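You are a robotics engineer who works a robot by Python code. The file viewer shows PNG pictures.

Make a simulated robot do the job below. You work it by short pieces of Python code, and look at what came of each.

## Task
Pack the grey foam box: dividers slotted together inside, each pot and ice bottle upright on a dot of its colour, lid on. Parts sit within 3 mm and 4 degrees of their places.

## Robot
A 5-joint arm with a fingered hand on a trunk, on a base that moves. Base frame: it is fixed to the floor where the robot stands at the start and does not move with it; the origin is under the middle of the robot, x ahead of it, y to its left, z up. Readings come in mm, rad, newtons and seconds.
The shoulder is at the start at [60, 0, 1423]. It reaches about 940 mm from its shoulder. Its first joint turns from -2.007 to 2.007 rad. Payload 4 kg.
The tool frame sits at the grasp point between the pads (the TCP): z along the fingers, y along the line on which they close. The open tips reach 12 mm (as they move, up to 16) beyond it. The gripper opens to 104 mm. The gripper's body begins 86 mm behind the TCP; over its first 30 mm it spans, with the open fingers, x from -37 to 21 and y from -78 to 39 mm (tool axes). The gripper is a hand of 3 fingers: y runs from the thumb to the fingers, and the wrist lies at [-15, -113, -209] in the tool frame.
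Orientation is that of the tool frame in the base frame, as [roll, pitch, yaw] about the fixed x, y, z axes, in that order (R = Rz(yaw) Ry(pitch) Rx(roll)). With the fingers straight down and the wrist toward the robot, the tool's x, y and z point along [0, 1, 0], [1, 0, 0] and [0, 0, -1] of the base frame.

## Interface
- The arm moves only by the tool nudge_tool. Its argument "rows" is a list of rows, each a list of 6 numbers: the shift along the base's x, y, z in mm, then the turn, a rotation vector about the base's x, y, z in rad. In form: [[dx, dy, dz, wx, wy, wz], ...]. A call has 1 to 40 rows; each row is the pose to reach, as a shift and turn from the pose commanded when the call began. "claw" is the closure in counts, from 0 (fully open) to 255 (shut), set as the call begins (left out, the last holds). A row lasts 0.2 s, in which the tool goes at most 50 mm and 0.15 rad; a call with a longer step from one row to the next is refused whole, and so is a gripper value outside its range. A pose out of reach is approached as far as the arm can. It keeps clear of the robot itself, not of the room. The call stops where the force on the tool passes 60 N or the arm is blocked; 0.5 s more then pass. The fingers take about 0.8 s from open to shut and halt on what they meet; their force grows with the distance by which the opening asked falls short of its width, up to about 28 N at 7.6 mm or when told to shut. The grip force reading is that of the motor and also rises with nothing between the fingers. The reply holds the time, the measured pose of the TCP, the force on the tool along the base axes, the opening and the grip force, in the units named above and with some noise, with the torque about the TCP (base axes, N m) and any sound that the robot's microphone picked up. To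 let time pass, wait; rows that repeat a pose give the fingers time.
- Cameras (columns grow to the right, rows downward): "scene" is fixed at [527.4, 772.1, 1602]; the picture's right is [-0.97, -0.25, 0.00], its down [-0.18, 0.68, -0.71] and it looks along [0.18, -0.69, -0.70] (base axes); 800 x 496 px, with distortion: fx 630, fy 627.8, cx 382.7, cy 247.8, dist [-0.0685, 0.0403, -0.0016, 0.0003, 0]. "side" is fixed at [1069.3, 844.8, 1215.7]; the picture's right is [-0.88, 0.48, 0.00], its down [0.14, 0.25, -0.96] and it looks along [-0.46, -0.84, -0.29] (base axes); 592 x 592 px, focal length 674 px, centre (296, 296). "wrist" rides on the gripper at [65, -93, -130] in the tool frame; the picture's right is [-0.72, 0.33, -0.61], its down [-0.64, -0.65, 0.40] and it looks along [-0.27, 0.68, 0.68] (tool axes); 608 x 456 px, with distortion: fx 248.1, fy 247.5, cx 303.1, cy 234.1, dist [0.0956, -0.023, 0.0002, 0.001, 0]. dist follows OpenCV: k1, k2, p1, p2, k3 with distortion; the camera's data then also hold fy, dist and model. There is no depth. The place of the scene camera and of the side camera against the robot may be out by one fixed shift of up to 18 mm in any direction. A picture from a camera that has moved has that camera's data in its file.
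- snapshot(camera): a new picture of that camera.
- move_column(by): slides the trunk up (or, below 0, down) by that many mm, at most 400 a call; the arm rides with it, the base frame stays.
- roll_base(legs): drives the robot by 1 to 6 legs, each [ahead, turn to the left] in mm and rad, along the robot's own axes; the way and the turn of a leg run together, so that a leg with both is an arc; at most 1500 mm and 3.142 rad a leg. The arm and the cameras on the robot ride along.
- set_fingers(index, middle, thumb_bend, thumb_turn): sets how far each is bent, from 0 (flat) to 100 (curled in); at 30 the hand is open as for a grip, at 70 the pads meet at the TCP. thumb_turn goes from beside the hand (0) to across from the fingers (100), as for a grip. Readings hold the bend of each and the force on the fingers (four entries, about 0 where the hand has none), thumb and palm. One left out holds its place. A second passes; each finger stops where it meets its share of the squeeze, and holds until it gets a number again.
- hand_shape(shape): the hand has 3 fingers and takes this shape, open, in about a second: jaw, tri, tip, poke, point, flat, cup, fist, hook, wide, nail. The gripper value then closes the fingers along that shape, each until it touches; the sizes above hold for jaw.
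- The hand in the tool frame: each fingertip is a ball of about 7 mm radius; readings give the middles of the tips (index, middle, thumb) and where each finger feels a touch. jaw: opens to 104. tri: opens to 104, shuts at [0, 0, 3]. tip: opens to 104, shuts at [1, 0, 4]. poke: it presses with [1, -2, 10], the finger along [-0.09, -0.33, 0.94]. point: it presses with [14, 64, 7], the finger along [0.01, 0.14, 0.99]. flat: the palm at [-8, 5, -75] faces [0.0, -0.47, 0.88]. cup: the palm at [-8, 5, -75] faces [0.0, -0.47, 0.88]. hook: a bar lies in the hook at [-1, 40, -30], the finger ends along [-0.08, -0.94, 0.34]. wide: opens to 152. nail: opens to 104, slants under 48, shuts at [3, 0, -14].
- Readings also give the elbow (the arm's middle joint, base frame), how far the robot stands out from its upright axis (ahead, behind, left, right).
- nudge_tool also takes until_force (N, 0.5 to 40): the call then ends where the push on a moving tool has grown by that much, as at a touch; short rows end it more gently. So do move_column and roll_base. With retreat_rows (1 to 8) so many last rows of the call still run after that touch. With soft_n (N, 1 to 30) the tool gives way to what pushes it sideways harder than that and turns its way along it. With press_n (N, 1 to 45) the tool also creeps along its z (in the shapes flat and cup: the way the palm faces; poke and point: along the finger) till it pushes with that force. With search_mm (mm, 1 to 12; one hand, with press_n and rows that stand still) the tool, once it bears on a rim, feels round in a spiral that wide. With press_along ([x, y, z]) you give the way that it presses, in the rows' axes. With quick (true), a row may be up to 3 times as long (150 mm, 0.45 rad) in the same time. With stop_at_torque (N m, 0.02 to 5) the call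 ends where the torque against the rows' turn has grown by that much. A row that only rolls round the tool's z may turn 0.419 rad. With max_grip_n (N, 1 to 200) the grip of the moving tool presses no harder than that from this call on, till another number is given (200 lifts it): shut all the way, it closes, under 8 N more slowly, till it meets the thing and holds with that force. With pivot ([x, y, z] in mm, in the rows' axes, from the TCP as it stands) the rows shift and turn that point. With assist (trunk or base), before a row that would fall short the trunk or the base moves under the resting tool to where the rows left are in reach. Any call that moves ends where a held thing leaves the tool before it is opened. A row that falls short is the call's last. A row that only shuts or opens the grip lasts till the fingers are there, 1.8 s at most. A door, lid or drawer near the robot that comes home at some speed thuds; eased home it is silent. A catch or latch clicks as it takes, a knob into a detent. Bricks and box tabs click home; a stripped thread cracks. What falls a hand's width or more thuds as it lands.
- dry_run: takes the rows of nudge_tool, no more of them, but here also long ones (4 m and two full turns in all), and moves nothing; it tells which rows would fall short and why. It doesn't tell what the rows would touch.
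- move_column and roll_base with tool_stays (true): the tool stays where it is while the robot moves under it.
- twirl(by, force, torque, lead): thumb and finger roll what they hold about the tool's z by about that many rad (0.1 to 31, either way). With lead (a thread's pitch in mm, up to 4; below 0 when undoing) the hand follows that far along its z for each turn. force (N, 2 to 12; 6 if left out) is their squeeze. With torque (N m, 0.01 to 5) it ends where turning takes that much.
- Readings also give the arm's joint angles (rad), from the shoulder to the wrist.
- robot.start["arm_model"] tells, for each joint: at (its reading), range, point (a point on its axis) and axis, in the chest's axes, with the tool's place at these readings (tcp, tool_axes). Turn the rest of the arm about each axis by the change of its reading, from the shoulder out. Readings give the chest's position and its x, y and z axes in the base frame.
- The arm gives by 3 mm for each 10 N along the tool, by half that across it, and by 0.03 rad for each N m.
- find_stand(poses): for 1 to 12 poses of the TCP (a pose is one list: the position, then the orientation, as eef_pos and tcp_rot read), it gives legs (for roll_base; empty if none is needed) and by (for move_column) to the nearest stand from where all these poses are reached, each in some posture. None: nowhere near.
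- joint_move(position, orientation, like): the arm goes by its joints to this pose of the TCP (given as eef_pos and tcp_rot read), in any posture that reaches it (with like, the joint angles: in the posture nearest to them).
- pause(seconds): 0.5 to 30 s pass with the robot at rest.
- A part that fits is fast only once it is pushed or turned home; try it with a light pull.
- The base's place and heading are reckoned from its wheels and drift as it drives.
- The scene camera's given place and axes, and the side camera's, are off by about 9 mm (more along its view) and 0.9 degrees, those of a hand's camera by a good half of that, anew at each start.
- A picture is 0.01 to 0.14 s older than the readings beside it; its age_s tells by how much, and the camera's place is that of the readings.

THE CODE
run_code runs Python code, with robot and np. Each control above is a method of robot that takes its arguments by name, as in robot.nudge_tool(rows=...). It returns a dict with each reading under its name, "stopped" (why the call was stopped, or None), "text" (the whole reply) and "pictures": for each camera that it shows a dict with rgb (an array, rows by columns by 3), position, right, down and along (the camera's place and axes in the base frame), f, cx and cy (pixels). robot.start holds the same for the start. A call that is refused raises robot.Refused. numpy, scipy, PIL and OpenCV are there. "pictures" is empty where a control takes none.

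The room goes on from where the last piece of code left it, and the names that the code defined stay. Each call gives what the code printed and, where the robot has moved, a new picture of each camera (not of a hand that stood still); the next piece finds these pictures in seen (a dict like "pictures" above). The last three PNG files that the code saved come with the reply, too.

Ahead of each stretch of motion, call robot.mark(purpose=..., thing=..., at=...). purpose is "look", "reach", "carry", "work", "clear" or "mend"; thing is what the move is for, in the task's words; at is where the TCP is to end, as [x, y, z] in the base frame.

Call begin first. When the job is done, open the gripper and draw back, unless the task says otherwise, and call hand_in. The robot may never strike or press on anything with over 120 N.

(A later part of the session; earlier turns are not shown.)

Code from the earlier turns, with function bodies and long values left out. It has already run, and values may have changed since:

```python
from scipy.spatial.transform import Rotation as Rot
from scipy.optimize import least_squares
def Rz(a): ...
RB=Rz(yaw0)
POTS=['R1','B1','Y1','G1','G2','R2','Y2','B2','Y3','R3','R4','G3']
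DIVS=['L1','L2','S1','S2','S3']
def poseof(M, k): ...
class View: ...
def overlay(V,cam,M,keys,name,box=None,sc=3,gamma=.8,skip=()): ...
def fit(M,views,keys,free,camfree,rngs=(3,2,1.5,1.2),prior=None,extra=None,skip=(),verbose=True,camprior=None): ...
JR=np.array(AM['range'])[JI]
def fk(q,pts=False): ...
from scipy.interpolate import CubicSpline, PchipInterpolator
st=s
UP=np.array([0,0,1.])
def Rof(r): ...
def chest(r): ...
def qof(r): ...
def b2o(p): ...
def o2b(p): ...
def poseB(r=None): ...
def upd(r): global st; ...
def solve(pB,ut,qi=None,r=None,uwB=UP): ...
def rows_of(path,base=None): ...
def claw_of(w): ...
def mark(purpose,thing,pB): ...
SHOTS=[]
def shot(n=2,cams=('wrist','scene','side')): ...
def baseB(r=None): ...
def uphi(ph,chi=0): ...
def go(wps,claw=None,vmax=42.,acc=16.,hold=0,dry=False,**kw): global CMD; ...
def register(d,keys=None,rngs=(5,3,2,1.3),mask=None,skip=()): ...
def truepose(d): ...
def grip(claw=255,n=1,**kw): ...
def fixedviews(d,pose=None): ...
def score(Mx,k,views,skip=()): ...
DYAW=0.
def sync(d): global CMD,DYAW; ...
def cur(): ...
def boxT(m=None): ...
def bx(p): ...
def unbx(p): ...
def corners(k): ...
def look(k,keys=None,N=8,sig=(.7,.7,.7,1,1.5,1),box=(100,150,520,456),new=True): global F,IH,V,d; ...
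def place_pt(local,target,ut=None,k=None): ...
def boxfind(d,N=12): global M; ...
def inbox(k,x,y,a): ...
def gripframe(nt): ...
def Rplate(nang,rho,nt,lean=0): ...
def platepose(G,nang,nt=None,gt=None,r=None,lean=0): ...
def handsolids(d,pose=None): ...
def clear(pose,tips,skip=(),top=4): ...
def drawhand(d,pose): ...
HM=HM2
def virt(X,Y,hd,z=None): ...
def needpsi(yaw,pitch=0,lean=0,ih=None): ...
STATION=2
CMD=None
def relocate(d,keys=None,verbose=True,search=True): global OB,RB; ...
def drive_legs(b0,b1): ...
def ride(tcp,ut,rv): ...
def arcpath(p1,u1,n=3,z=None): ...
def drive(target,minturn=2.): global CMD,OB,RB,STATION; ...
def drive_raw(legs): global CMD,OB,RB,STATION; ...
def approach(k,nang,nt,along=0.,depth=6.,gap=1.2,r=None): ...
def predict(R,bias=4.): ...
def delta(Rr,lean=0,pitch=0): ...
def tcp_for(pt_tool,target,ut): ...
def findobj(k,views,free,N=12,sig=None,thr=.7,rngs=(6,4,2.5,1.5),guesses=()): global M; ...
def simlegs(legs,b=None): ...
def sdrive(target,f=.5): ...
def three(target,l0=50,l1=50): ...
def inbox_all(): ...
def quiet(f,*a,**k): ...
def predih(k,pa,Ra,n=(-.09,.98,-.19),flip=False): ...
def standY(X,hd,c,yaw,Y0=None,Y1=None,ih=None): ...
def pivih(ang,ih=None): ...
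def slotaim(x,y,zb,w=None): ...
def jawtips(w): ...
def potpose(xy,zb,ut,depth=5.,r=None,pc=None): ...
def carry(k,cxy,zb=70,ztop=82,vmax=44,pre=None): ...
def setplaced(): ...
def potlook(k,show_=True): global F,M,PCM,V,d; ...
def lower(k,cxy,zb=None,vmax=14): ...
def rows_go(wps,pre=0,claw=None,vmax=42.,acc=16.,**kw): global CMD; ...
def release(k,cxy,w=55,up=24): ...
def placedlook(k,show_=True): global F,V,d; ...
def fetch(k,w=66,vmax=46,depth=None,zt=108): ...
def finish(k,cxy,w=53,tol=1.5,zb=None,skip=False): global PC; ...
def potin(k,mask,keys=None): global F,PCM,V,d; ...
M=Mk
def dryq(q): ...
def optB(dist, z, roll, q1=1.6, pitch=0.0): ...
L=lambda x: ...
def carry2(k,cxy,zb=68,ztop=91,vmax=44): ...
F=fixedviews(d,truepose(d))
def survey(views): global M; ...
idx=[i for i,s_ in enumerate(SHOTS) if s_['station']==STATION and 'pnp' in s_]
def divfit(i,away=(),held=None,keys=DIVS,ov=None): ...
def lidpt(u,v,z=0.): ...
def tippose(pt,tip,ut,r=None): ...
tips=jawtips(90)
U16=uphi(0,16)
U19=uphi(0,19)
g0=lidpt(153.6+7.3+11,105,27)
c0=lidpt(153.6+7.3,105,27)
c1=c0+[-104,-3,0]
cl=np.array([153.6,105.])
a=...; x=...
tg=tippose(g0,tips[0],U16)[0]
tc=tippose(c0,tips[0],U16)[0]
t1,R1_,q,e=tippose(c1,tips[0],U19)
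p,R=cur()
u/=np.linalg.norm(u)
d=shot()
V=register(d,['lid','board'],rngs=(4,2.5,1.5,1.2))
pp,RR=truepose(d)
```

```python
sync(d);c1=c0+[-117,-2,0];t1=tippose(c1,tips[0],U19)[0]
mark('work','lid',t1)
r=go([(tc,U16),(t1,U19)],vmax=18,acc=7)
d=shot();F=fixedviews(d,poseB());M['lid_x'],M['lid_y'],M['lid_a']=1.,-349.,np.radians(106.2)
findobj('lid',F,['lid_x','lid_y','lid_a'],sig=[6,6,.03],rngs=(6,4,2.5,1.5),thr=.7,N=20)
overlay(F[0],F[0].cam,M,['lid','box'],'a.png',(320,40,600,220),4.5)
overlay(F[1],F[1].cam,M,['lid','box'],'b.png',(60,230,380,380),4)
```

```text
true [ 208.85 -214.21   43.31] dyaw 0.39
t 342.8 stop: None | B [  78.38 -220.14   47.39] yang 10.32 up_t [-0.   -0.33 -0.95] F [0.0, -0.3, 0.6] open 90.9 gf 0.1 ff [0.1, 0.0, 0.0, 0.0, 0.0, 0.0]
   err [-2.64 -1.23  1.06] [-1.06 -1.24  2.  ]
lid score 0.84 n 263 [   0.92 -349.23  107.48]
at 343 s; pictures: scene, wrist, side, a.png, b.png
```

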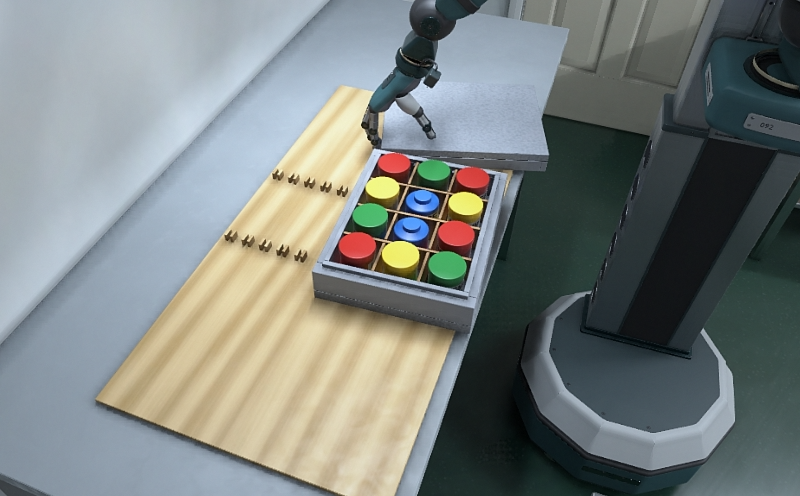

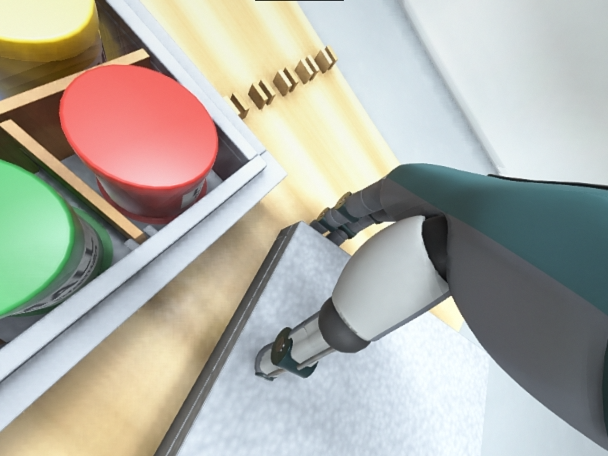

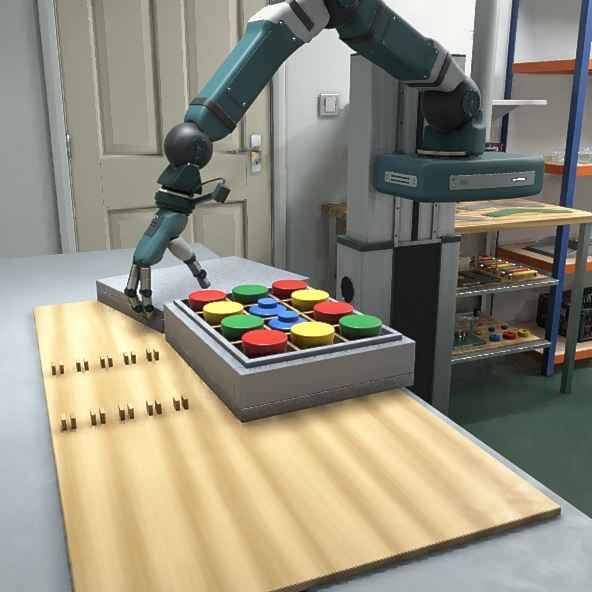

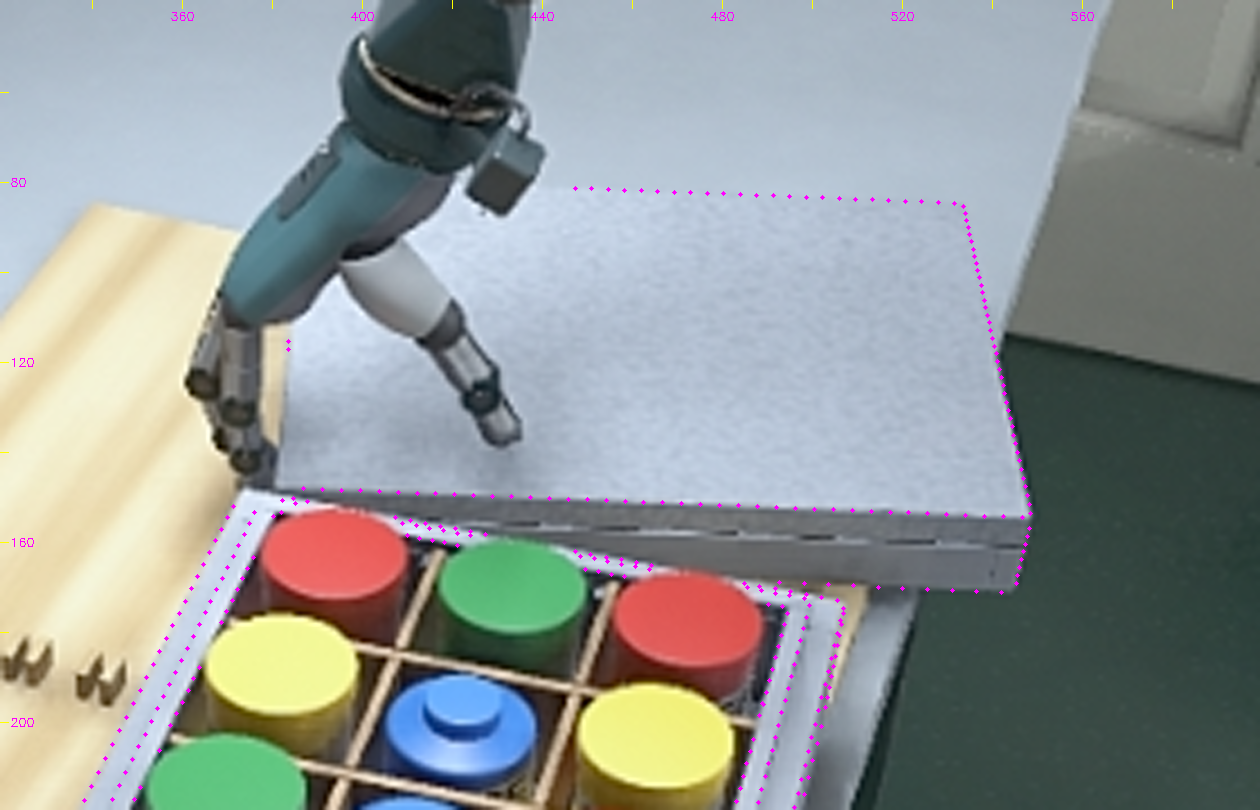

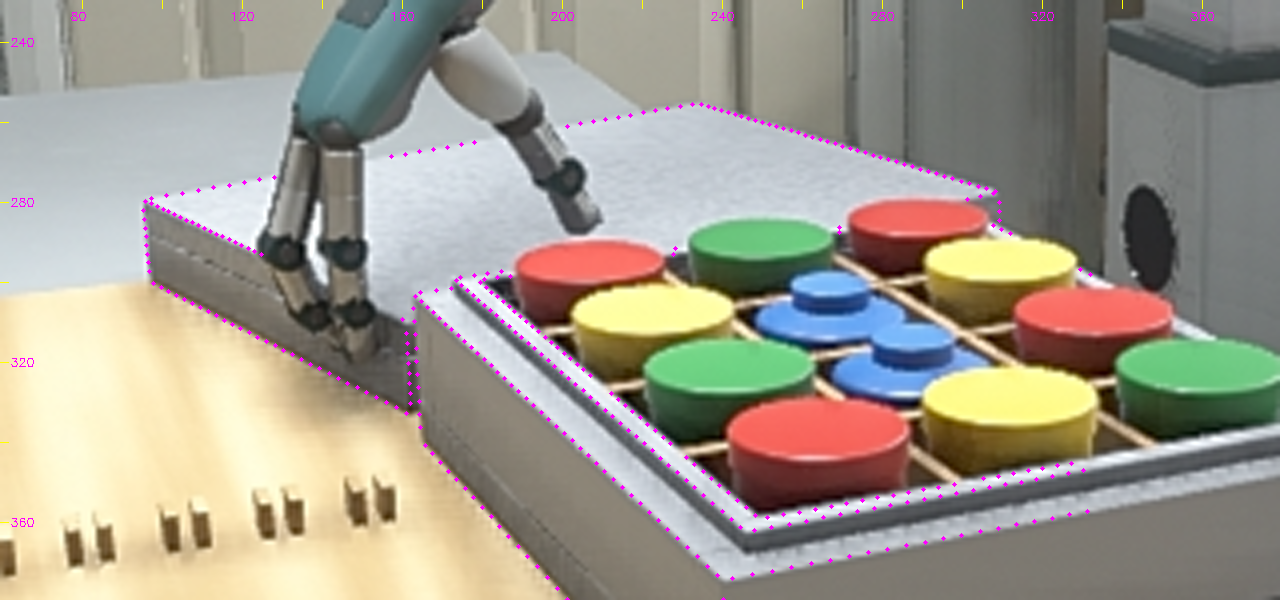

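```python
V=register(d,['dots','box','board']+POTS,rngs=(4,2.5,1.5,1.2));sync(d);F=fixedviews(d,truepose(d))
findobj('lid',[V]+F,['lid_x','lid_y','lid_a','lid_z','lid_rx','lid_ry'],guesses=[(0,0,0,0,0,0)],sig=[1,1,.01,1,.01,.01],rngs=(3,2,1.5,1.2),thr=.6)
A=lidpt(-153.6,119.7);print('A',A,'start',o2b((0,0,0)))
UB=np.array([.15,-.9887,0.]);QB=np.array([1.8,1.05,2.27,-1.11,2.95])
def solveB(p,ut=UB,r=None):
    sh=baseB(r)[2];qi=QB.copy();qi[0]=np.clip(np.radians(baseB(r)[1])-np.arctan2(p[1]-sh[1],p[0]-sh[0]),-1.9,1.9)
    a,b,q,e=solve(p,ut,qi,r=r);return o2b(a),RB.T@b,q,e
hdg=lambda R:np.degrees(np.arctan2(R[1,2],R[0,2]))
G=A+[12,-5,19.5]
for base in[(-606,-90,75),(-606,-70,75),(-606,-110,75)]:
    rv=virt(*base);p,R,q,e=solveB(G,r=rv);u=R[:,2]
    print(base,'dist %.0f'%np.linalg.norm((G-baseB(rv)[2])[:2]),q,'e %.1f head %.1f'%(e,hdg(R)),'pre',[round(solveB(G-u*40+[0,0,dz],r=rv)[3],1) for dz in(0,40,70,90)])
for Y in(-580,-620,-660):
    rv=virt(-505,Y,97);p,R,q,e=solveB(bx((-110,-143,105)),r=rv);print(Y,q,e,hdg(R),'press',solve(bx((0,0,105)),uphi(0,0),r=rv)[2:])
legs=three((-606,-90,75),110,110);print(simlegs(legs)[::3])
```

```text
n 270 med|r| 0.225
pnp-odo [ 0.3  -0.41  0.34] [-0.4  -3.01  3.36] sd [0.09 0.1  0.08 0.71 0.52 0.42]
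true [  79.32 -220.42   47.94] dyaw 0.03
lid score 0.82 n 286 [   0.81 -349.51  107.34   -0.14    0.15    0.1 ]
A [-181.48 -281.02    0.05] start [-665.11 -156.35 -860.19]
(-606, -90, 75) dist 492 [ 1.83  1.05  2.29 -1.13  2.95] e 0.0 head -23.7 pre [np.float64(0.0), np.float64(0.0), np.float64(0.0), np.float64(0.0)]
(-606, -70, 75) dist 503 [ 1.87  1.05  2.26 -1.1   2.95] e 0.0 head -25.7 pre [np.float64(0.0), np.float64(0.0), np.float64(0.0), np.float64(0.0)]
(-606, -110, 75) dist 482 [ 1.8   1.05  2.31 -1.16  2.95] e 0.0 head -21.6 pre [np.float64(0.0), np.float64(0.0), np.float64(0.0), np.float64(5.1)]
-580 [ 0.95  0.77  2.31 -0.87  2.95] 0.004153471247836384 49.31158648195645 press (array([ 0.92,  0.96,  1.3 ,  0.23, -0.  ]), np.float64(6.472880983855723e-13))
-620 [ 0.89  0.79  2.23 -0.8   2.95] 0.004153471247969614 52.306631099251796 press (array([ 0.88,  1.05,  1.13,  0.32, -0.  ]), np.float64(3.1850639491234033e-13))
-660 [ 0.85  0.81  2.13 -0.73  2.95] 0.004153471247902999 55.01261671641488 press (array([ 0.84,  1.16,  0.91,  0.43, -0.  ]), np.float64(3.8795828741503615e-12))
[(110, np.float64(26.7)), (114, np.float64(0.0)), (110, np.float64(-43.7))] min margin 26
[[-510.5  -390.37   94.67   35.74]
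 [-515.47 -357.77  102.67   26.42]
 [-524.93 -326.18  110.68   28.45]
 [-538.7  -296.22  118.68   41.78]
 [-555.05 -266.33  118.68   57.73]
 [-571.41 -236.44  118.68   73.67]
 [-587.76 -206.55  118.68   89.61]
 [-602.26 -176.56  109.95  104.07]
 [-609.89 -144.53   96.84  127.33]
 [-610.05 -111.6    83.74  128.17]]
at 343 s; pictures: none, as the robot has not moved
```

```python
legs=three((-606,-92,75),60,30)
p,R=cur();mark('clear','lid',np.array([25,-300,140.]))
r=go([(p+[5,1.5,12],None),(p+[2,-3,52],uphi(0,14)),(np.array([25,-300,140.]),uphi(0,0))],claw=claw_of(70),vmax=36,acc=10)
mark('reach','lid',G)
r=drive_raw(legs);print(r['stopped'])
d=shot();V=relocate(d,['dots','box','board']+POTS);sync(d);F=fixedviews(d,truepose(d))
findobj('lid',[V]+F,['lid_x','lid_y','lid_a','lid_z','lid_rx','lid_ry'],guesses=[(0,0,0,0,0,0)],sig=[1,1,.01,1,.02,.02],rngs=(4,3,2,1.5,1.2),thr=.75)
overlay(V,V.cam,M,['box','lid','board']+POTS,'a.png',(0,0,608,456),2)
overlay(F[0],F[0].cam,M,['lid','box'],'b.png',(320,40,600,220),4.5)
```

```text
[(60, np.float64(18.6)), (236, np.float64(0.0)), (30, np.float64(-35.6))] min margin 24
t 344.8 stop: None | B [  23.58 -299.74  139.84] yang 3.13 up_t [-0.   -0.01 -1.  ] F [0.3, 0.7, -0.3] open 72.6 gf 0.1 ff [0.0, 0.0, 0.1, 0.1, 0.0, 0.0]
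   err [-1.42  0.26 -0.16] [-3.68 10.38  5.78]
legs [(60, np.float64(18.6)), (236, np.float64(0.0)), (30, np.float64(-35.6))]
t 349.2 stop: None | B [ -57.   -142.75  139.04] yang -13.14 up_t [ 0.   -0.01 -1.  ] F [0.0, -0.3, -0.4] open 72.6 gf 0.1 ff [0.0, 0.0, 0.0, 0.0, 0.0, 0.0]
odo base [-599.14  -96.31] 76.14944600153198 expected -606.0306085272198 -92.00951432807011 75.00566927895528
None
relocate score 0.64 n 803 tries 65 shift [ 6.26  0.06 -0.26] rot [-0.15 -0.16  0.85] base [-600.92  -99.96] hd 75.9
true [ -59.02 -149.16  138.78] dyaw -0.30
lid score 0.83 n 413 [  -1.79 -352.02  108.43   -0.25   -1.77   -1.72]
at 349 s; pictures: scene, wrist, side, a.png, b.png
```

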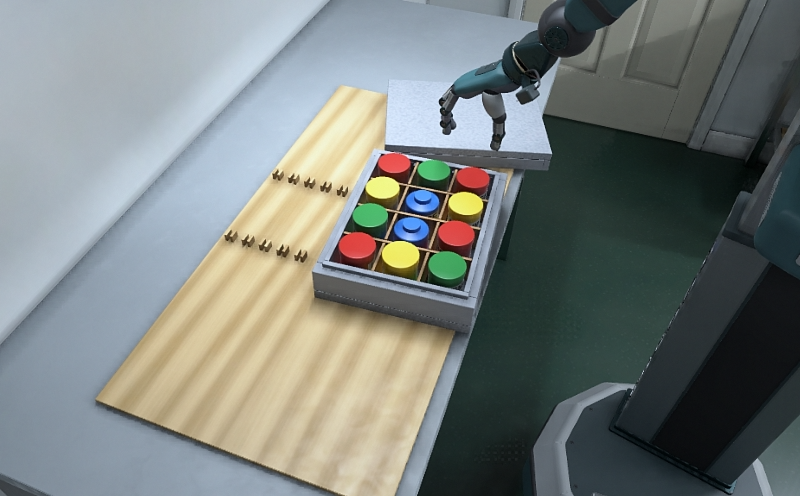

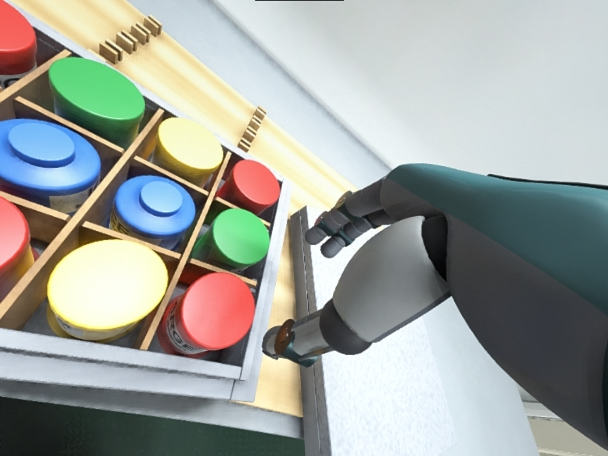

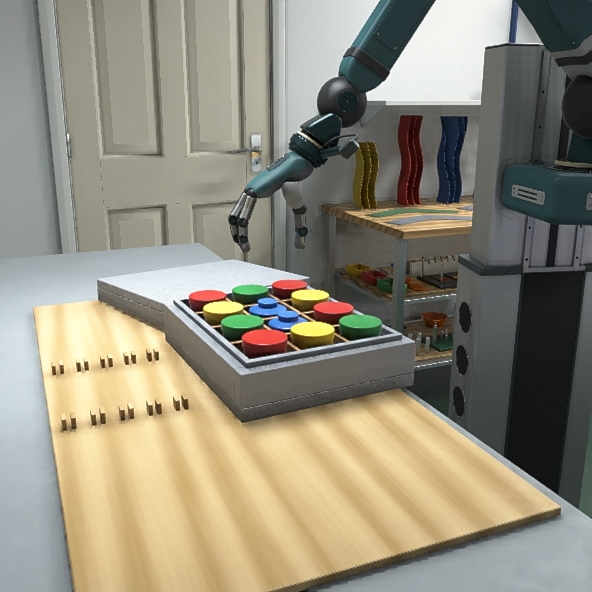

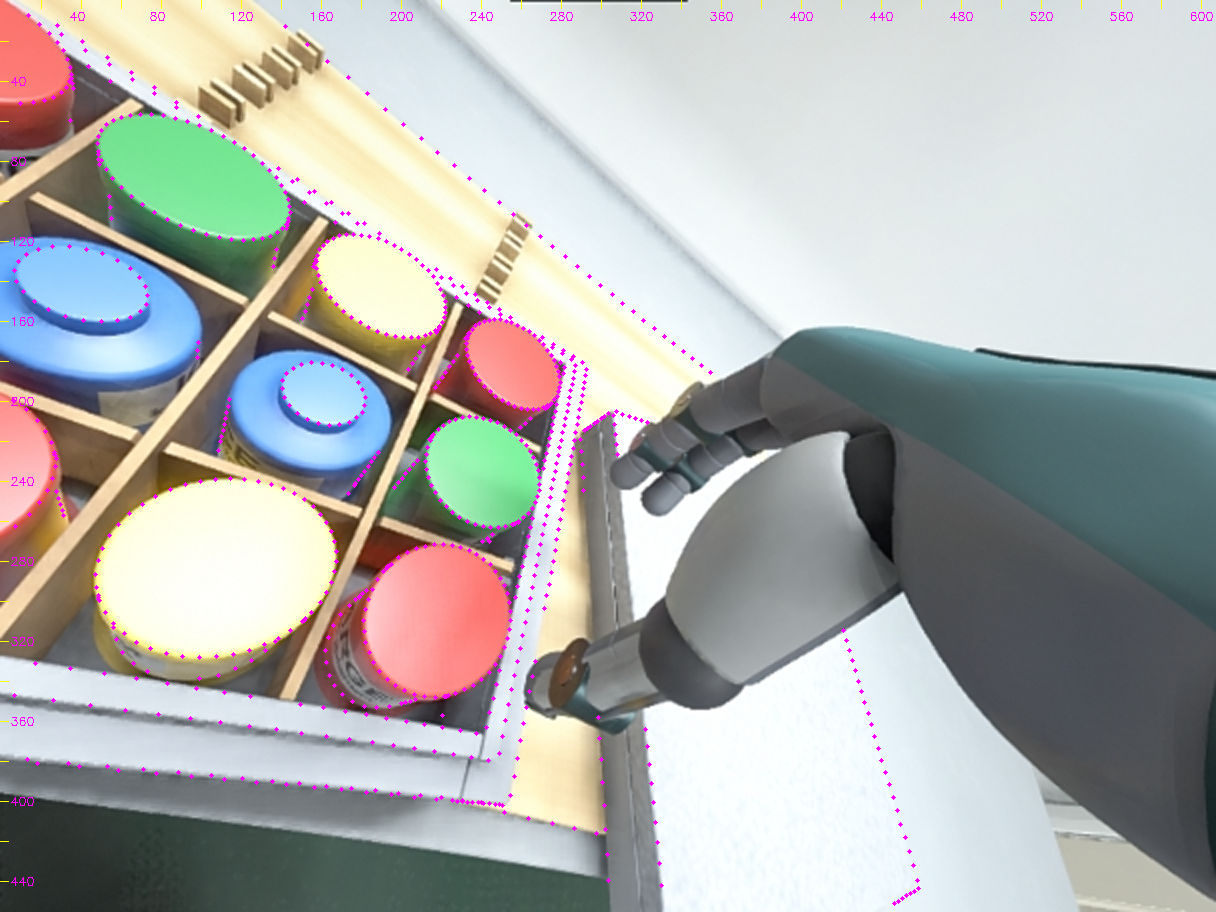

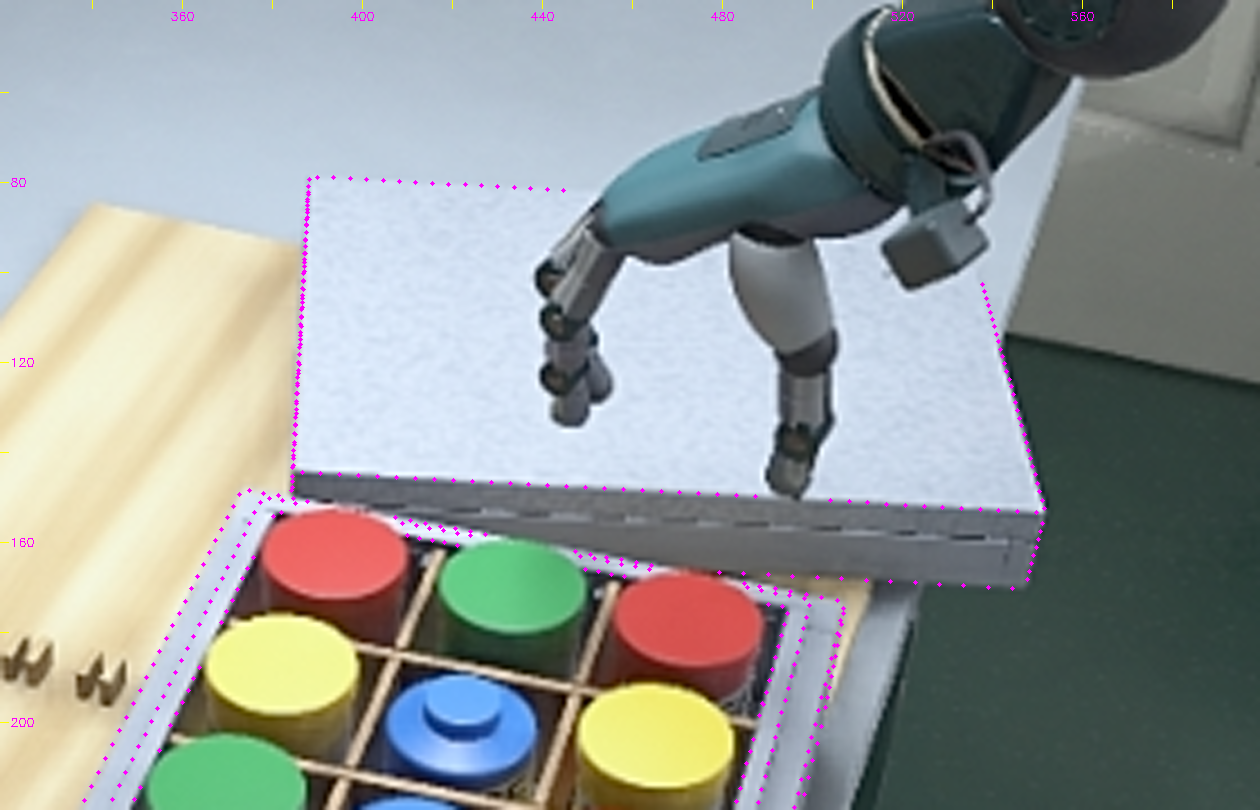

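```python
def solveR(p,roll,ssum,qi,r=None):
    c,Rc=chest(r or st);pc=Rc.T@(b2o(p)-c)
    full=lambda x:np.r_[x,ssum-x[1]-x[2],roll]
    o=least_squares(lambda x:fk(full(x))[0]-pc,np.clip(qi[:3],JR[:3,0]+1e-3,JR[:3,1]-1e-3),bounds=(JR[:3,0],JR[:3,1]));q=full(o.x);a,b=fk(q)
    return c+Rc@a,Rc@b,q,np.linalg.norm(o.fun)
def planR(wps,vmax=42.,wmax=.14,acc=11.):
    "wps: (pB,roll,sum of pitch joints)"
    p,R=cur();q=solve(p,R.T@UP,qof(st))[2];X=np.array([np.r_[p,q[4],q[1:4].sum()]]+[np.r_[w[0],w[1],w[2]] for w in wps])
    dd=np.r_[0,np.cumsum(np.hypot(np.linalg.norm(np.diff(X[:,:3],axis=0),axis=1),150*np.linalg.norm(np.diff(X[:,3:],axis=0),axis=1)))];f=PchipInterpolator(dd,X)
    ss=np.linspace(0,dd[-1],90);PP=[];RR=[];em=0;q0_=q.copy()
    for s_ in ss:
        x=f(s_);a,b,q,e=solveR(x[:3],x[3],x[4],q);PP.append(a);RR.append(b);em=max(em,e)
    PP=np.array(PP);ds=np.maximum(np.linalg.norm(np.diff(PP,axis=0),axis=1),[np.linalg.norm(Rot.from_matrix(RR[i+1]@RR[i].T).as_rotvec())*vmax/wmax for i in range(89)])+1e-9
    S=np.r_[0,np.cumsum(ds)];g=np.linspace(0,S[-1],400);gm=(g[1:]+g[:-1])/2
    vel=np.minimum(vmax,np.minimum(np.sqrt(2*acc*gm),np.sqrt(2*acc*(S[-1]-gm))));T=np.r_[0,np.cumsum(np.diff(g)/vel)]
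    N=int(np.ceil(T[-1]));xs=np.interp(np.interp(np.arange(1,N+1)/N*T[-1],T,g),S,ss);out=[];q=q0_
    for s_ in xs:
        x=f(s_);a,b,q,e=solveR(x[:3],x[3],x[4],q);out.append((a,b,q))
    planR.err=em;return out
def runpath(path,claw=None,**kw):
    global CMD
    a=dict(rows=rows_of(path,CMD),**kw)
    if claw is not None: a['claw']=int(claw)
    r=upd(robot.nudge_tool(**a));CMD=(path[-1][0],path[-1][1]) if r['stopped'] is None else None
    print('   err',RB.T@(np.array(r['eef_pos'])-path[-1][0]),RB.T@Rot.from_matrix(Rof(r)@path[-1][1].T).as_rotvec()*1000,qof(r));return r
TC=np.array([[6.2,26,3.8],[-11.2,26,4.1],[.3,-27,3.]])
def lidrel(p,R,tips=TC):
    o,Rl=poseof(M,'lid');L_=((np.array(tips)@R.T+p)-o)@Rl;return np.c_[M['lid_hx']-L_[:,0],M['lid_hy']-L_[:,1],L_[:,2]]
def grasp_pose(ut,dm=9.5,di=8.):
    p=lidpt(-140,110,19.5)
    for i in range(4):
        _,R,q,e=solveB(p,ut);R=Rz(DYAW)@R;L_=lidrel(p,R);Rl=poseof(M,'lid')[1]
        p=p+Rl@np.array([L_[1,0]-dm,L_[0,1]-di,19.4-(L_[2,2]+L_[:2,2].mean())/2])
    return p,R,q,e
UB=np.array([.128,-.9915,-.02]);UB/=np.linalg.norm(UB)
G,RG,qG,e=grasp_pose(UB);print(G,qG,e,'head',hdg(RG),'lid normal in tool',RG.T@poseof(M,'lid')[1][:,2]);print(lidrel(G,RG))
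u=RG[:,2].copy();sG=qG[1:4].sum();p,R=cur()
wp=[(np.array([-105,-215,146.]),1.5,(sG+qof(st)[1:4].sum())/2),(G-u*28+[0,0,108],2.75,sG+.02),(G-u*44+[0,0,62],qG[4],sG),(G-u*38+[0,0,6],qG[4],sG),(G-u*31,qG[4],sG)]
path=planR(wp);print(len(path),planR.err)
for a,b,q in path[::2]+path[-1:]: print(o2b(a),q,clear((o2b(a),RB.T@b),jawtips(70),top=2))
print(robot.dry_run(rows=rows_of(path,CMD))['text'])
```

```text
[-169.75 -295.     17.8 ] [ 1.85  1.04  2.3  -1.11  2.98] 1.767676813343173e-13 head -24.926805303762624 lid normal in tool [ 0.17 -0.99 -0.02]
[[21.79  8.   -5.47]
 [ 9.5  19.96 -8.44]
 [11.22 18.44 45.75]]
29 2.4761507627253377e-09
[ -59.31 -150.06  139.09] [ 1.56  0.52  2.05 -0.06  0.02] [('R4', (50.1, 32)), ('G3', (51.1, 0))]
[ -61.33 -155.49  140.78] [ 1.58  0.51  2.07 -0.09  0.16] [('R4', (51.5, 32)), ('G3', (56.7, 0))]
[ -66.07 -165.11  143.01] [ 1.61  0.5   2.11 -0.13  0.4 ] [('R4', (54.4, 32)), ('box', (66.3, 32))]
[ -72.56 -175.48  144.56] [ 1.64  0.49  2.16 -0.2   0.64] [('R4', (58.0, 32)), ('box', (69.6, 32))]
[ -80.5  -186.31  145.46] [ 1.67  0.48  2.21 -0.26  0.89] [('R4', (62.6, 32)), ('box', (73.5, 32))]
[ -89.73 -197.64  145.88] [ 1.7   0.48  2.27 -0.34  1.14] [('R4', (68.8, 32)), ('box', (78.1, 32))]
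[-100.06 -209.49  146.  ] [ 1.73  0.48  2.32 -0.42  1.39] [('lid', (75.3, 16)), ('R4', (77.3, 32))]
[-111.96 -222.45  145.81] [ 1.76  0.49  2.37 -0.5   1.64] [('lid', (70.1, 16)), ('R4', (88.9, 32))]
[-127.87 -238.18  144.49] [ 1.79  0.51  2.42 -0.59  1.89] [('lid', (63.9, 20)), ('box', (96.6, 16))]
[-146.61 -254.92  141.84] [ 1.82  0.53  2.46 -0.69  2.13] [('lid', (55.3, 20)), ('board', (100.2, 16))]
[-166.89 -270.53  137.51] [ 1.85  0.57  2.51 -0.79  2.38] [('lid', (46.2, 20)), ('board', (100.0, 16))]
[-187.29 -281.66  130.57] [ 1.87  0.61  2.54 -0.89  2.64] [('lid', (38.8, 20)), ('board', (101.3, 16))]
[-205.64 -279.18  105.06] [ 1.87  0.73  2.56 -1.05  2.91] [('lid', (23.9, 16)), ('board', (91.6, 16))]
[-207.14 -277.62   40.34] [ 1.86  0.99  2.45 -1.2   2.98] [('lid', (14.0, 16)), ('board', (70.1, 16))]
[-197.85 -281.94   18.42] [ 1.86  1.06  2.38 -1.2   2.98] [('lid', (17.6, 32)), ('board', (62.8, 16))]
[-197.85 -281.94   18.42] [ 1.86  1.06  2.38 -1.2   2.98] [('lid', (17.6, 32)), ('board', (62.8, 16))]
would fall short: row 25, 26, 27, 28, 29 (row 25: joint 3 at its end (1 is at the shoulder); short by 22.0 mm and 6.109 rad; another posture of the arm reaches the last pose; with assist the robot looks for a place from which the rows are in reach)
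fingertips at the last pose, as now bent (base frame): [[438.0, -214.0, 838.0], [448.0, -200.0, 836.0], [448.0, -201.0, 921.0]]
at 349 s; pictures: scene, wrist, side
```

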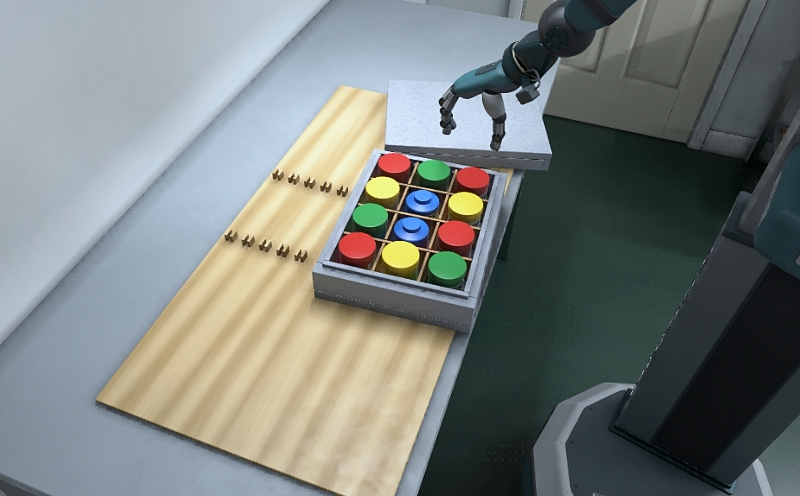

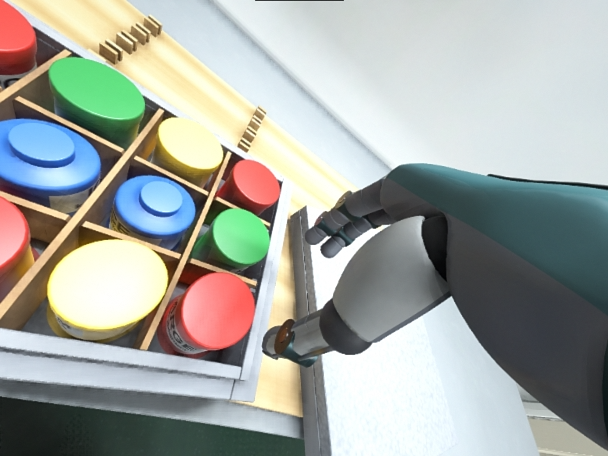

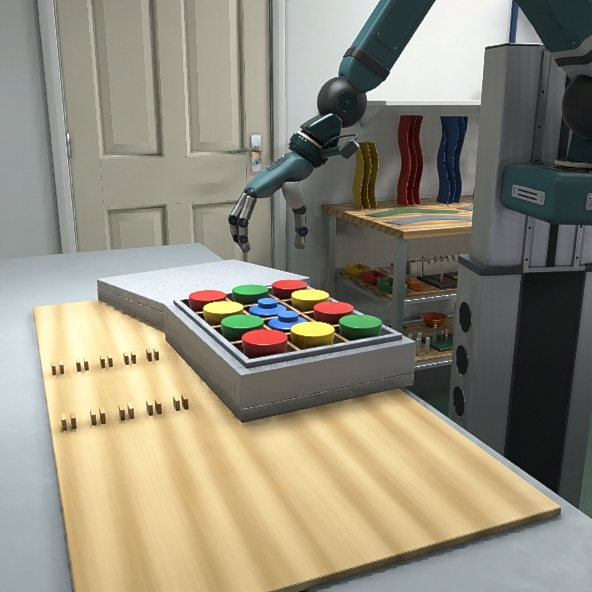

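```python
def rows_of(path,base=None):
    pa,Ra=base or (np.array(st['eef_pos']),Rof(st));out=[];prev=np.zeros(3)
    for a,b,q in path:
        v=Rot.from_matrix(b@Ra.T).as_rotvec();n=np.linalg.norm(v)
        if n>1:
            v2=v*(1-2*np.pi/n)
            if np.linalg.norm(v2-prev)<np.linalg.norm(v-prev): v=v2
        prev=v;out.append([float(x) for x in np.r_[a-pa,v]])
    return out
wp=[(np.array([-100,-212,138.]),1.45,(sG+qof(st)[1:4].sum())/2),(G-u*26+[0,0,94],2.65,sG+.08),(G-u*42+[0,0,52],qG[4],sG),(G-u*37+[0,0,6],qG[4],sG),(G-u*31,qG[4],sG)]
path=planR(wp,wmax=.135);print(len(path),planR.err)
for a,b,q in path[-12:]: print(o2b(a),q,clear((o2b(a),RB.T@b),jawtips(70),top=2))
rows=np.array(rows_of(path,CMD));print(np.linalg.norm(np.diff(rows[:,3:],axis=0),axis=1).max(),np.linalg.norm(rows[-1,3:]))
print(robot.dry_run(rows=rows.tolist())['text'])
```

```text
29 1.3942269643692249e-10
[-137.44 -248.76  132.98] [ 1.81  0.54  2.42 -0.62  1.98] [('lid', (50.3, 20)), ('board', (92.0, 16))]
[-148.39 -257.96  130.57] [ 1.83  0.55  2.45 -0.66  2.09] [('lid', (45.3, 20)), ('board', (90.8, 16))]
[-159.51 -266.59  127.62] [ 1.85  0.57  2.47 -0.69  2.21] [('lid', (39.9, 20)), ('board', (90.8, 16))]
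[-170.46 -274.2   124.1 ] [ 1.87  0.58  2.49 -0.74  2.34] [('lid', (34.6, 20)), ('board', (91.5, 16))]
[-180.77 -280.16  119.9 ] [ 1.88  0.6   2.5  -0.78  2.46] [('lid', (31.1, 20)), ('board', (92.5, 16))]
[-189.86 -283.62  114.89] [ 1.88  0.63  2.52 -0.83  2.59] [('lid', (28.2, 17)), ('board', (92.9, 16))]
[-196.99 -283.4   107.98] [ 1.88  0.67  2.53 -0.9   2.72] [('lid', (22.9, 16)), ('board', (91.1, 16))]
[-203.   -280.59   95.71] [ 1.87  0.74  2.53 -1.01  2.86] [('lid', (15.9, 16)), ('board', (85.5, 16))]
[-207.82 -277.31   71.37] [ 1.86  0.87  2.51 -1.15  2.98] [('lid', (14.9, 16)), ('board', (75.7, 16))]
[-206.18 -278.07   42.07] [ 1.86  0.98  2.45 -1.2   2.98] [('lid', (12.9, 16)), ('board', (69.1, 16))]
[-203.07 -279.51   23.89] [ 1.86  1.04  2.4  -1.21  2.98] [('lid', (17.2, 16)), ('board', (66.8, 16))]
[-197.85 -281.94   18.42] [ 1.86  1.06  2.38 -1.2   2.98] [('lid', (17.6, 32)), ('board', (62.8, 16))]
0.1461233694134185 3.198486706025353
every row is in reach
fingertips at the last pose, as now bent (base frame): [[438.0, -214.0, 838.0], [448.0, -200.0, 836.0], [448.0, -201.0, 921.0]]
at 349 s; pictures: scene, wrist, side
```

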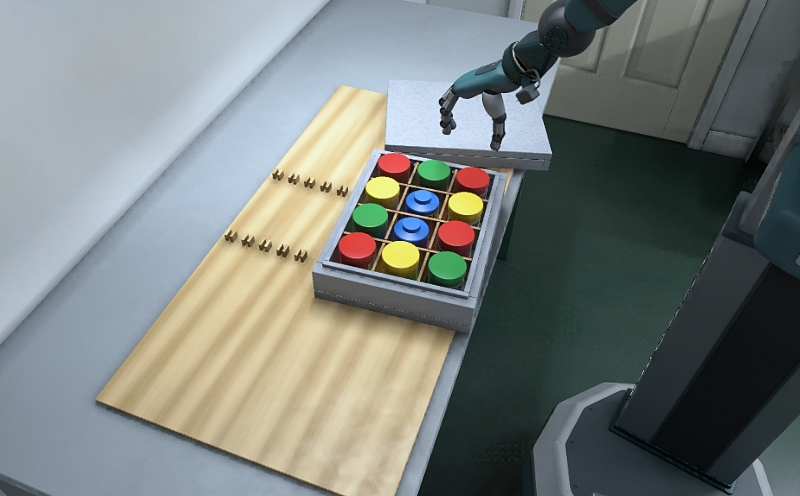

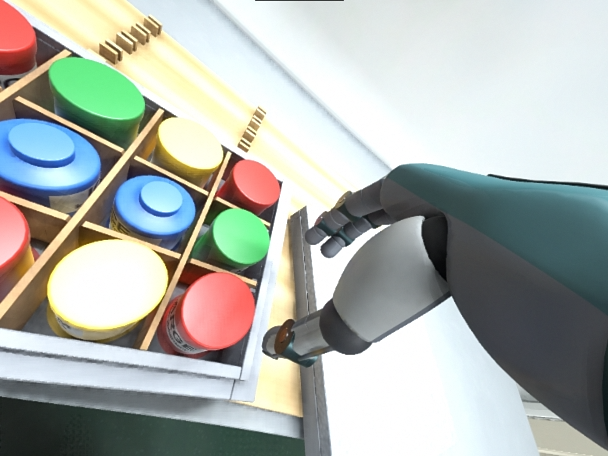

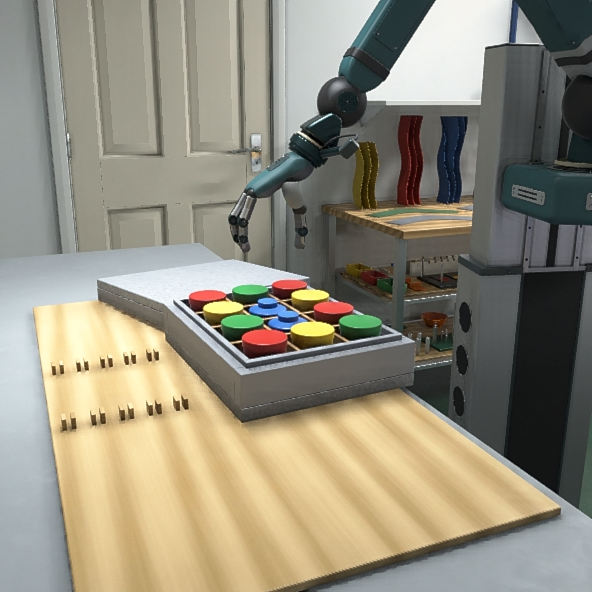

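```python
wp=[(np.array([-100,-212,138.]),1.45,(sG+qof(st)[1:4].sum())/2),(G-u*29+[0,0,95],2.65,sG+.08),(G-u*45+[0,0,52],qG[4],sG),(G-u*40+[0,0,6],qG[4],sG),(G-u*32,qG[4],sG)]
path=planR(wp,wmax=.132,vmax=36,acc=9);print(len(path),planR.err,robot.dry_run(rows=rows_of(path,CMD))['text'][:40])
mark('reach','lid',G)
r=runpath(path,claw=claw_of(70))
d=shot();V=register(d,['lid','box','board','R4','G3','R3','Y3'],rngs=(8,6,4,2.5,1.5,1.2));print(truepose(d)[0])
overlay(V,V.cam,M,['box','lid','board']+POTS,'a.png',(0,0,608,456),2)
```

```text
30 1.209090875516677e-10 every row is in reach
fingertips at the 
t 355.6 stop: None | B [-198.78 -282.     19.11] yang -122.36 up_t [ 0.13 -0.99 -0.02] F [-0.7, 0.9, 0.4] open 72.6 gf 0.1 ff [0.0, 0.0, 0.0, 0.0, 0.0, 0.1]
   err [-0.02 -0.49  0.67] [-1.   -3.86 -3.76] [ 1.86  1.06  2.38 -1.21  2.98]
n 254 med|r| 0.217
pnp-odo [0.06 1.41 1.86] [-0.4   8.53  1.04] sd [0.11 0.25 0.16 0.37 0.4  0.64]
[-199.6  -280.5    19.82]
at 356 s; pictures: scene, wrist, side, a.png
```

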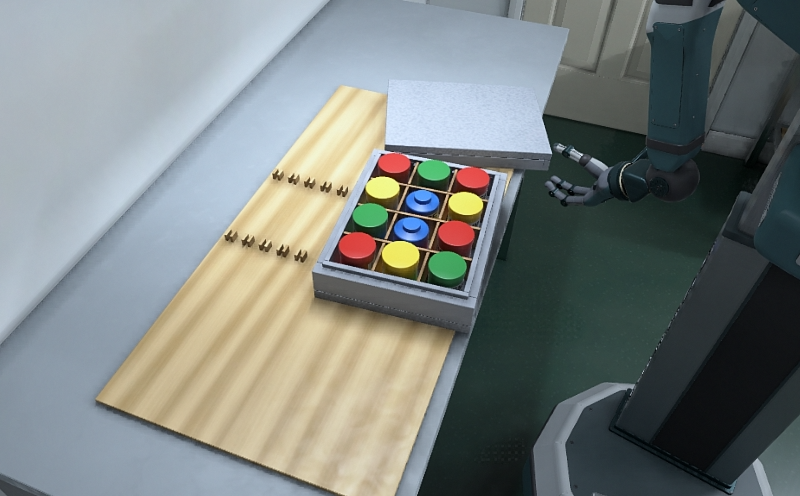

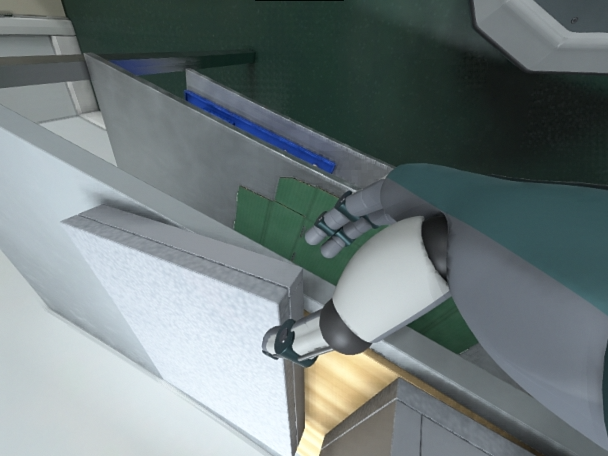

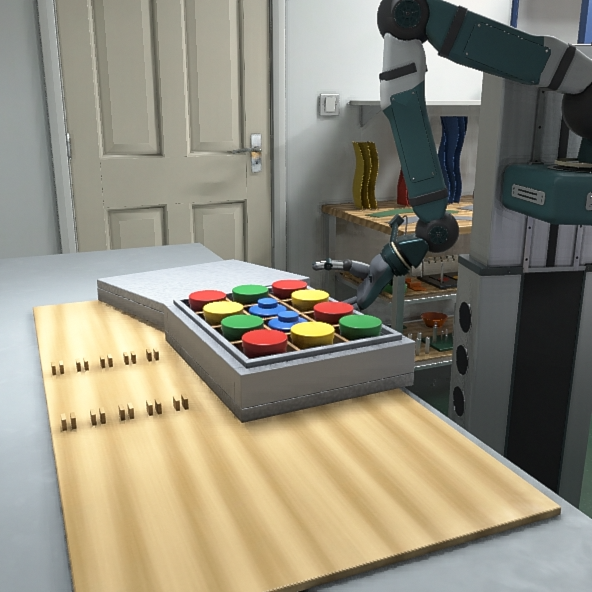

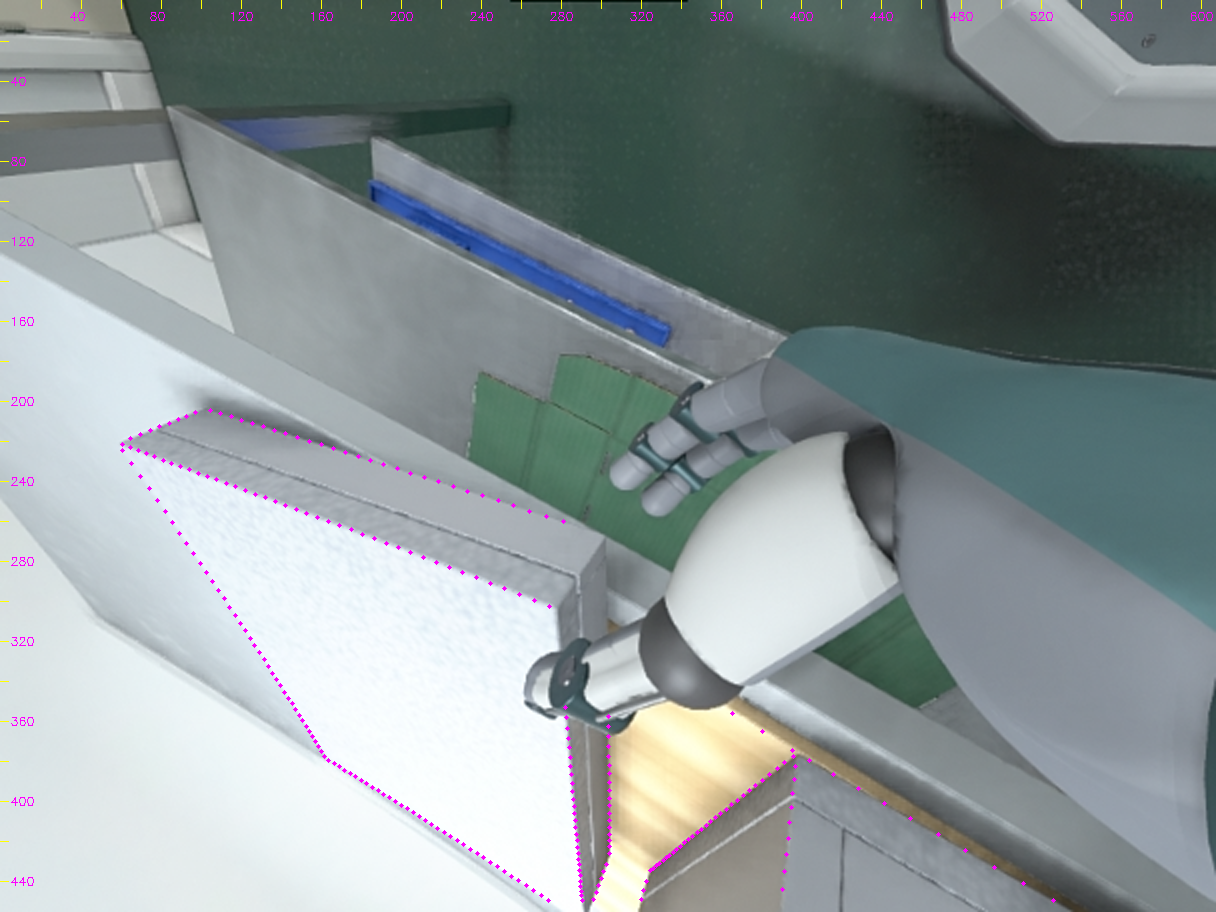

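```python
sync(d);p,R=cur();UB=R.T@UP;print(UB)
G,RG,qG,e=grasp_pose(UB);print(G,qG,e);print(lidrel(G,RG))
r=go([(G,None)],vmax=12,acc=6)
d=shot();V=register(d,['lid','box','board'],rngs=(4,2.5,1.5,1.2));pp,RR=truepose(d);print(pp);print(lidrel(pp,RR))
```

```text
true [-199.6  -280.5    19.82] dyaw -0.36
[ 0.13 -0.99 -0.02]
[-169.64 -294.98   17.82] [ 1.85  1.04  2.3  -1.11  2.97] 3.71997874730888e-11
[[21.81  8.   -5.43]
 [ 9.5  19.92 -8.46]
 [11.23 18.68 45.74]]
t 357.1 stop: None | B [-167.11 -296.81   17.04] yang -121.73 up_t [ 0.12 -0.99 -0.01] F [-0.3, -0.9, 0.7] open 72.6 gf 0.0 ff [0.1, 0.1, 0.0, 0.0, 0.0, 0.1]
   err [ 2.53 -1.83 -0.78] [  2.79 -10.68  -6.91]
n 236 med|r| 0.173
pnp-odo [-0.55  1.46  2.9 ] [-1.3   8.09 -1.79] sd [0.09 0.25 0.14 0.38 0.38 0.64]
[-168.51 -295.73   18.85]
[[22.82  8.92 -4.41]
 [10.54 20.88 -7.4 ]
 [12.29 19.47 46.8 ]]
at 357 s; pictures: scene, wrist, side
```

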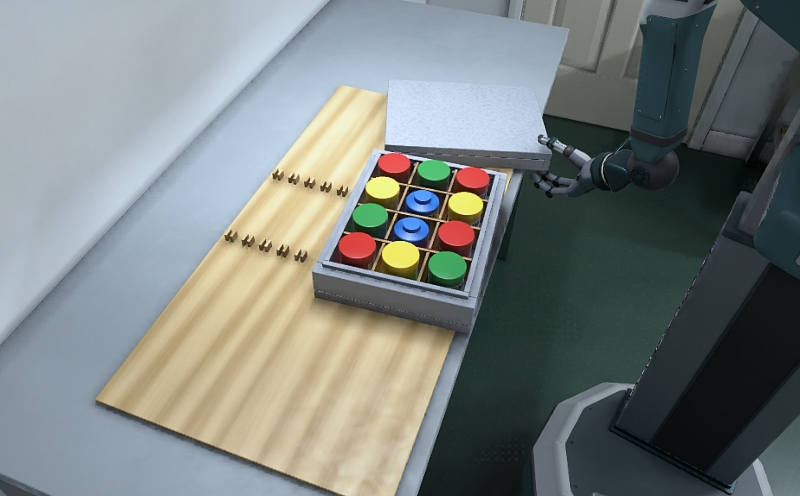

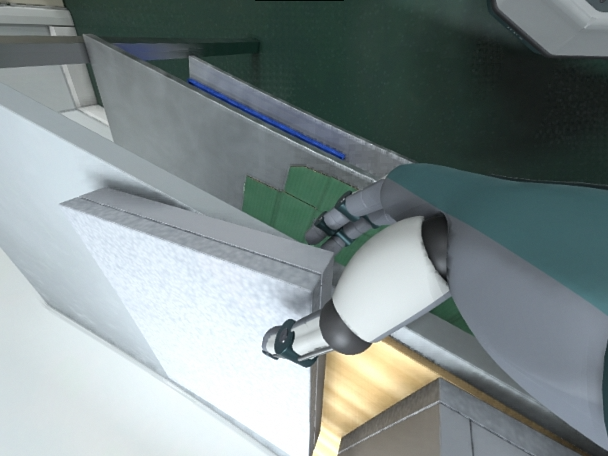

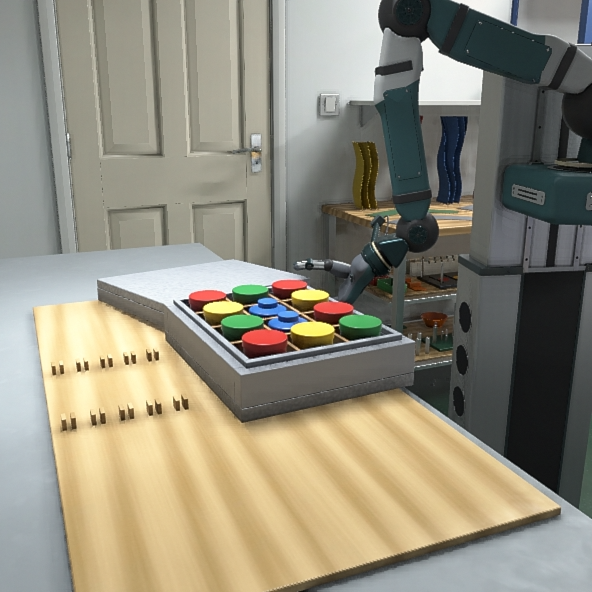

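```python
mark('reach','lid',G)
r=grip(255,1,max_grip_n=18);print(r['fingertips'],r.get('touch'))
if r['gripper_force']<12: r=grip(255,1,max_grip_n=18);print(r['fingertips'],r.get('touch'))
LK=['lid_x','lid_y','lid_a','lid_z','lid_rx','lid_ry']
d=shot();V=register(d,['box','board'],rngs=(3,2,1.5,1.2));pp,RR=truepose(d);F=fixedviews(d,(pp,RR))
findobj('lid',[V]+F,LK,guesses=[(0,0,0,0,0,0)],sig=[1,1,.01,1,.02,.02],rngs=(4,3,2,1.5,1.2),thr=.7)
print(pp);print(lidrel(pp,RR,st['fingertips']))
overlay(V,V.cam,M,['box','lid','board'],'a.png',(0,100,500,456),2.6)
```

```text
t 359.0 stop: None | B [-167.19 -296.92   16.74] yang -121.84 up_t [ 0.12 -0.99 -0.01] F [0.5, 0.3, -0.7] open 35.1 gf 17.6 ff [4.0, 3.5, 0.0, 0.0, 7.3, 0.0]
[[6.6, 20.3, 4.3], [-10.9, 18.7, 3.3], [-0.5, -30.9, 3.4]] [[7.2, 16.3, 4.3], [-11.2, 14.0, 4.1], [-1.1, -25.0, 3.0]]
n 51 med|r| 0.089
pnp-odo [1.93 5.11 1.12] [-15.71  -0.38  -2.48] sd [2.66 3.43 3.53 3.87 6.39 4.71]
lid score 0.64 n 516 [  -2.42 -351.27  108.46    1.41    0.58   -0.02]
[-165.23 -293.79   18.  ]
[[23.26 13.93 -4.09]
 [ 9.85 25.31 -4.81]
 [12.68 22.79 45.73]]
at 359 s; pictures: scene, wrist, side, a.png
```

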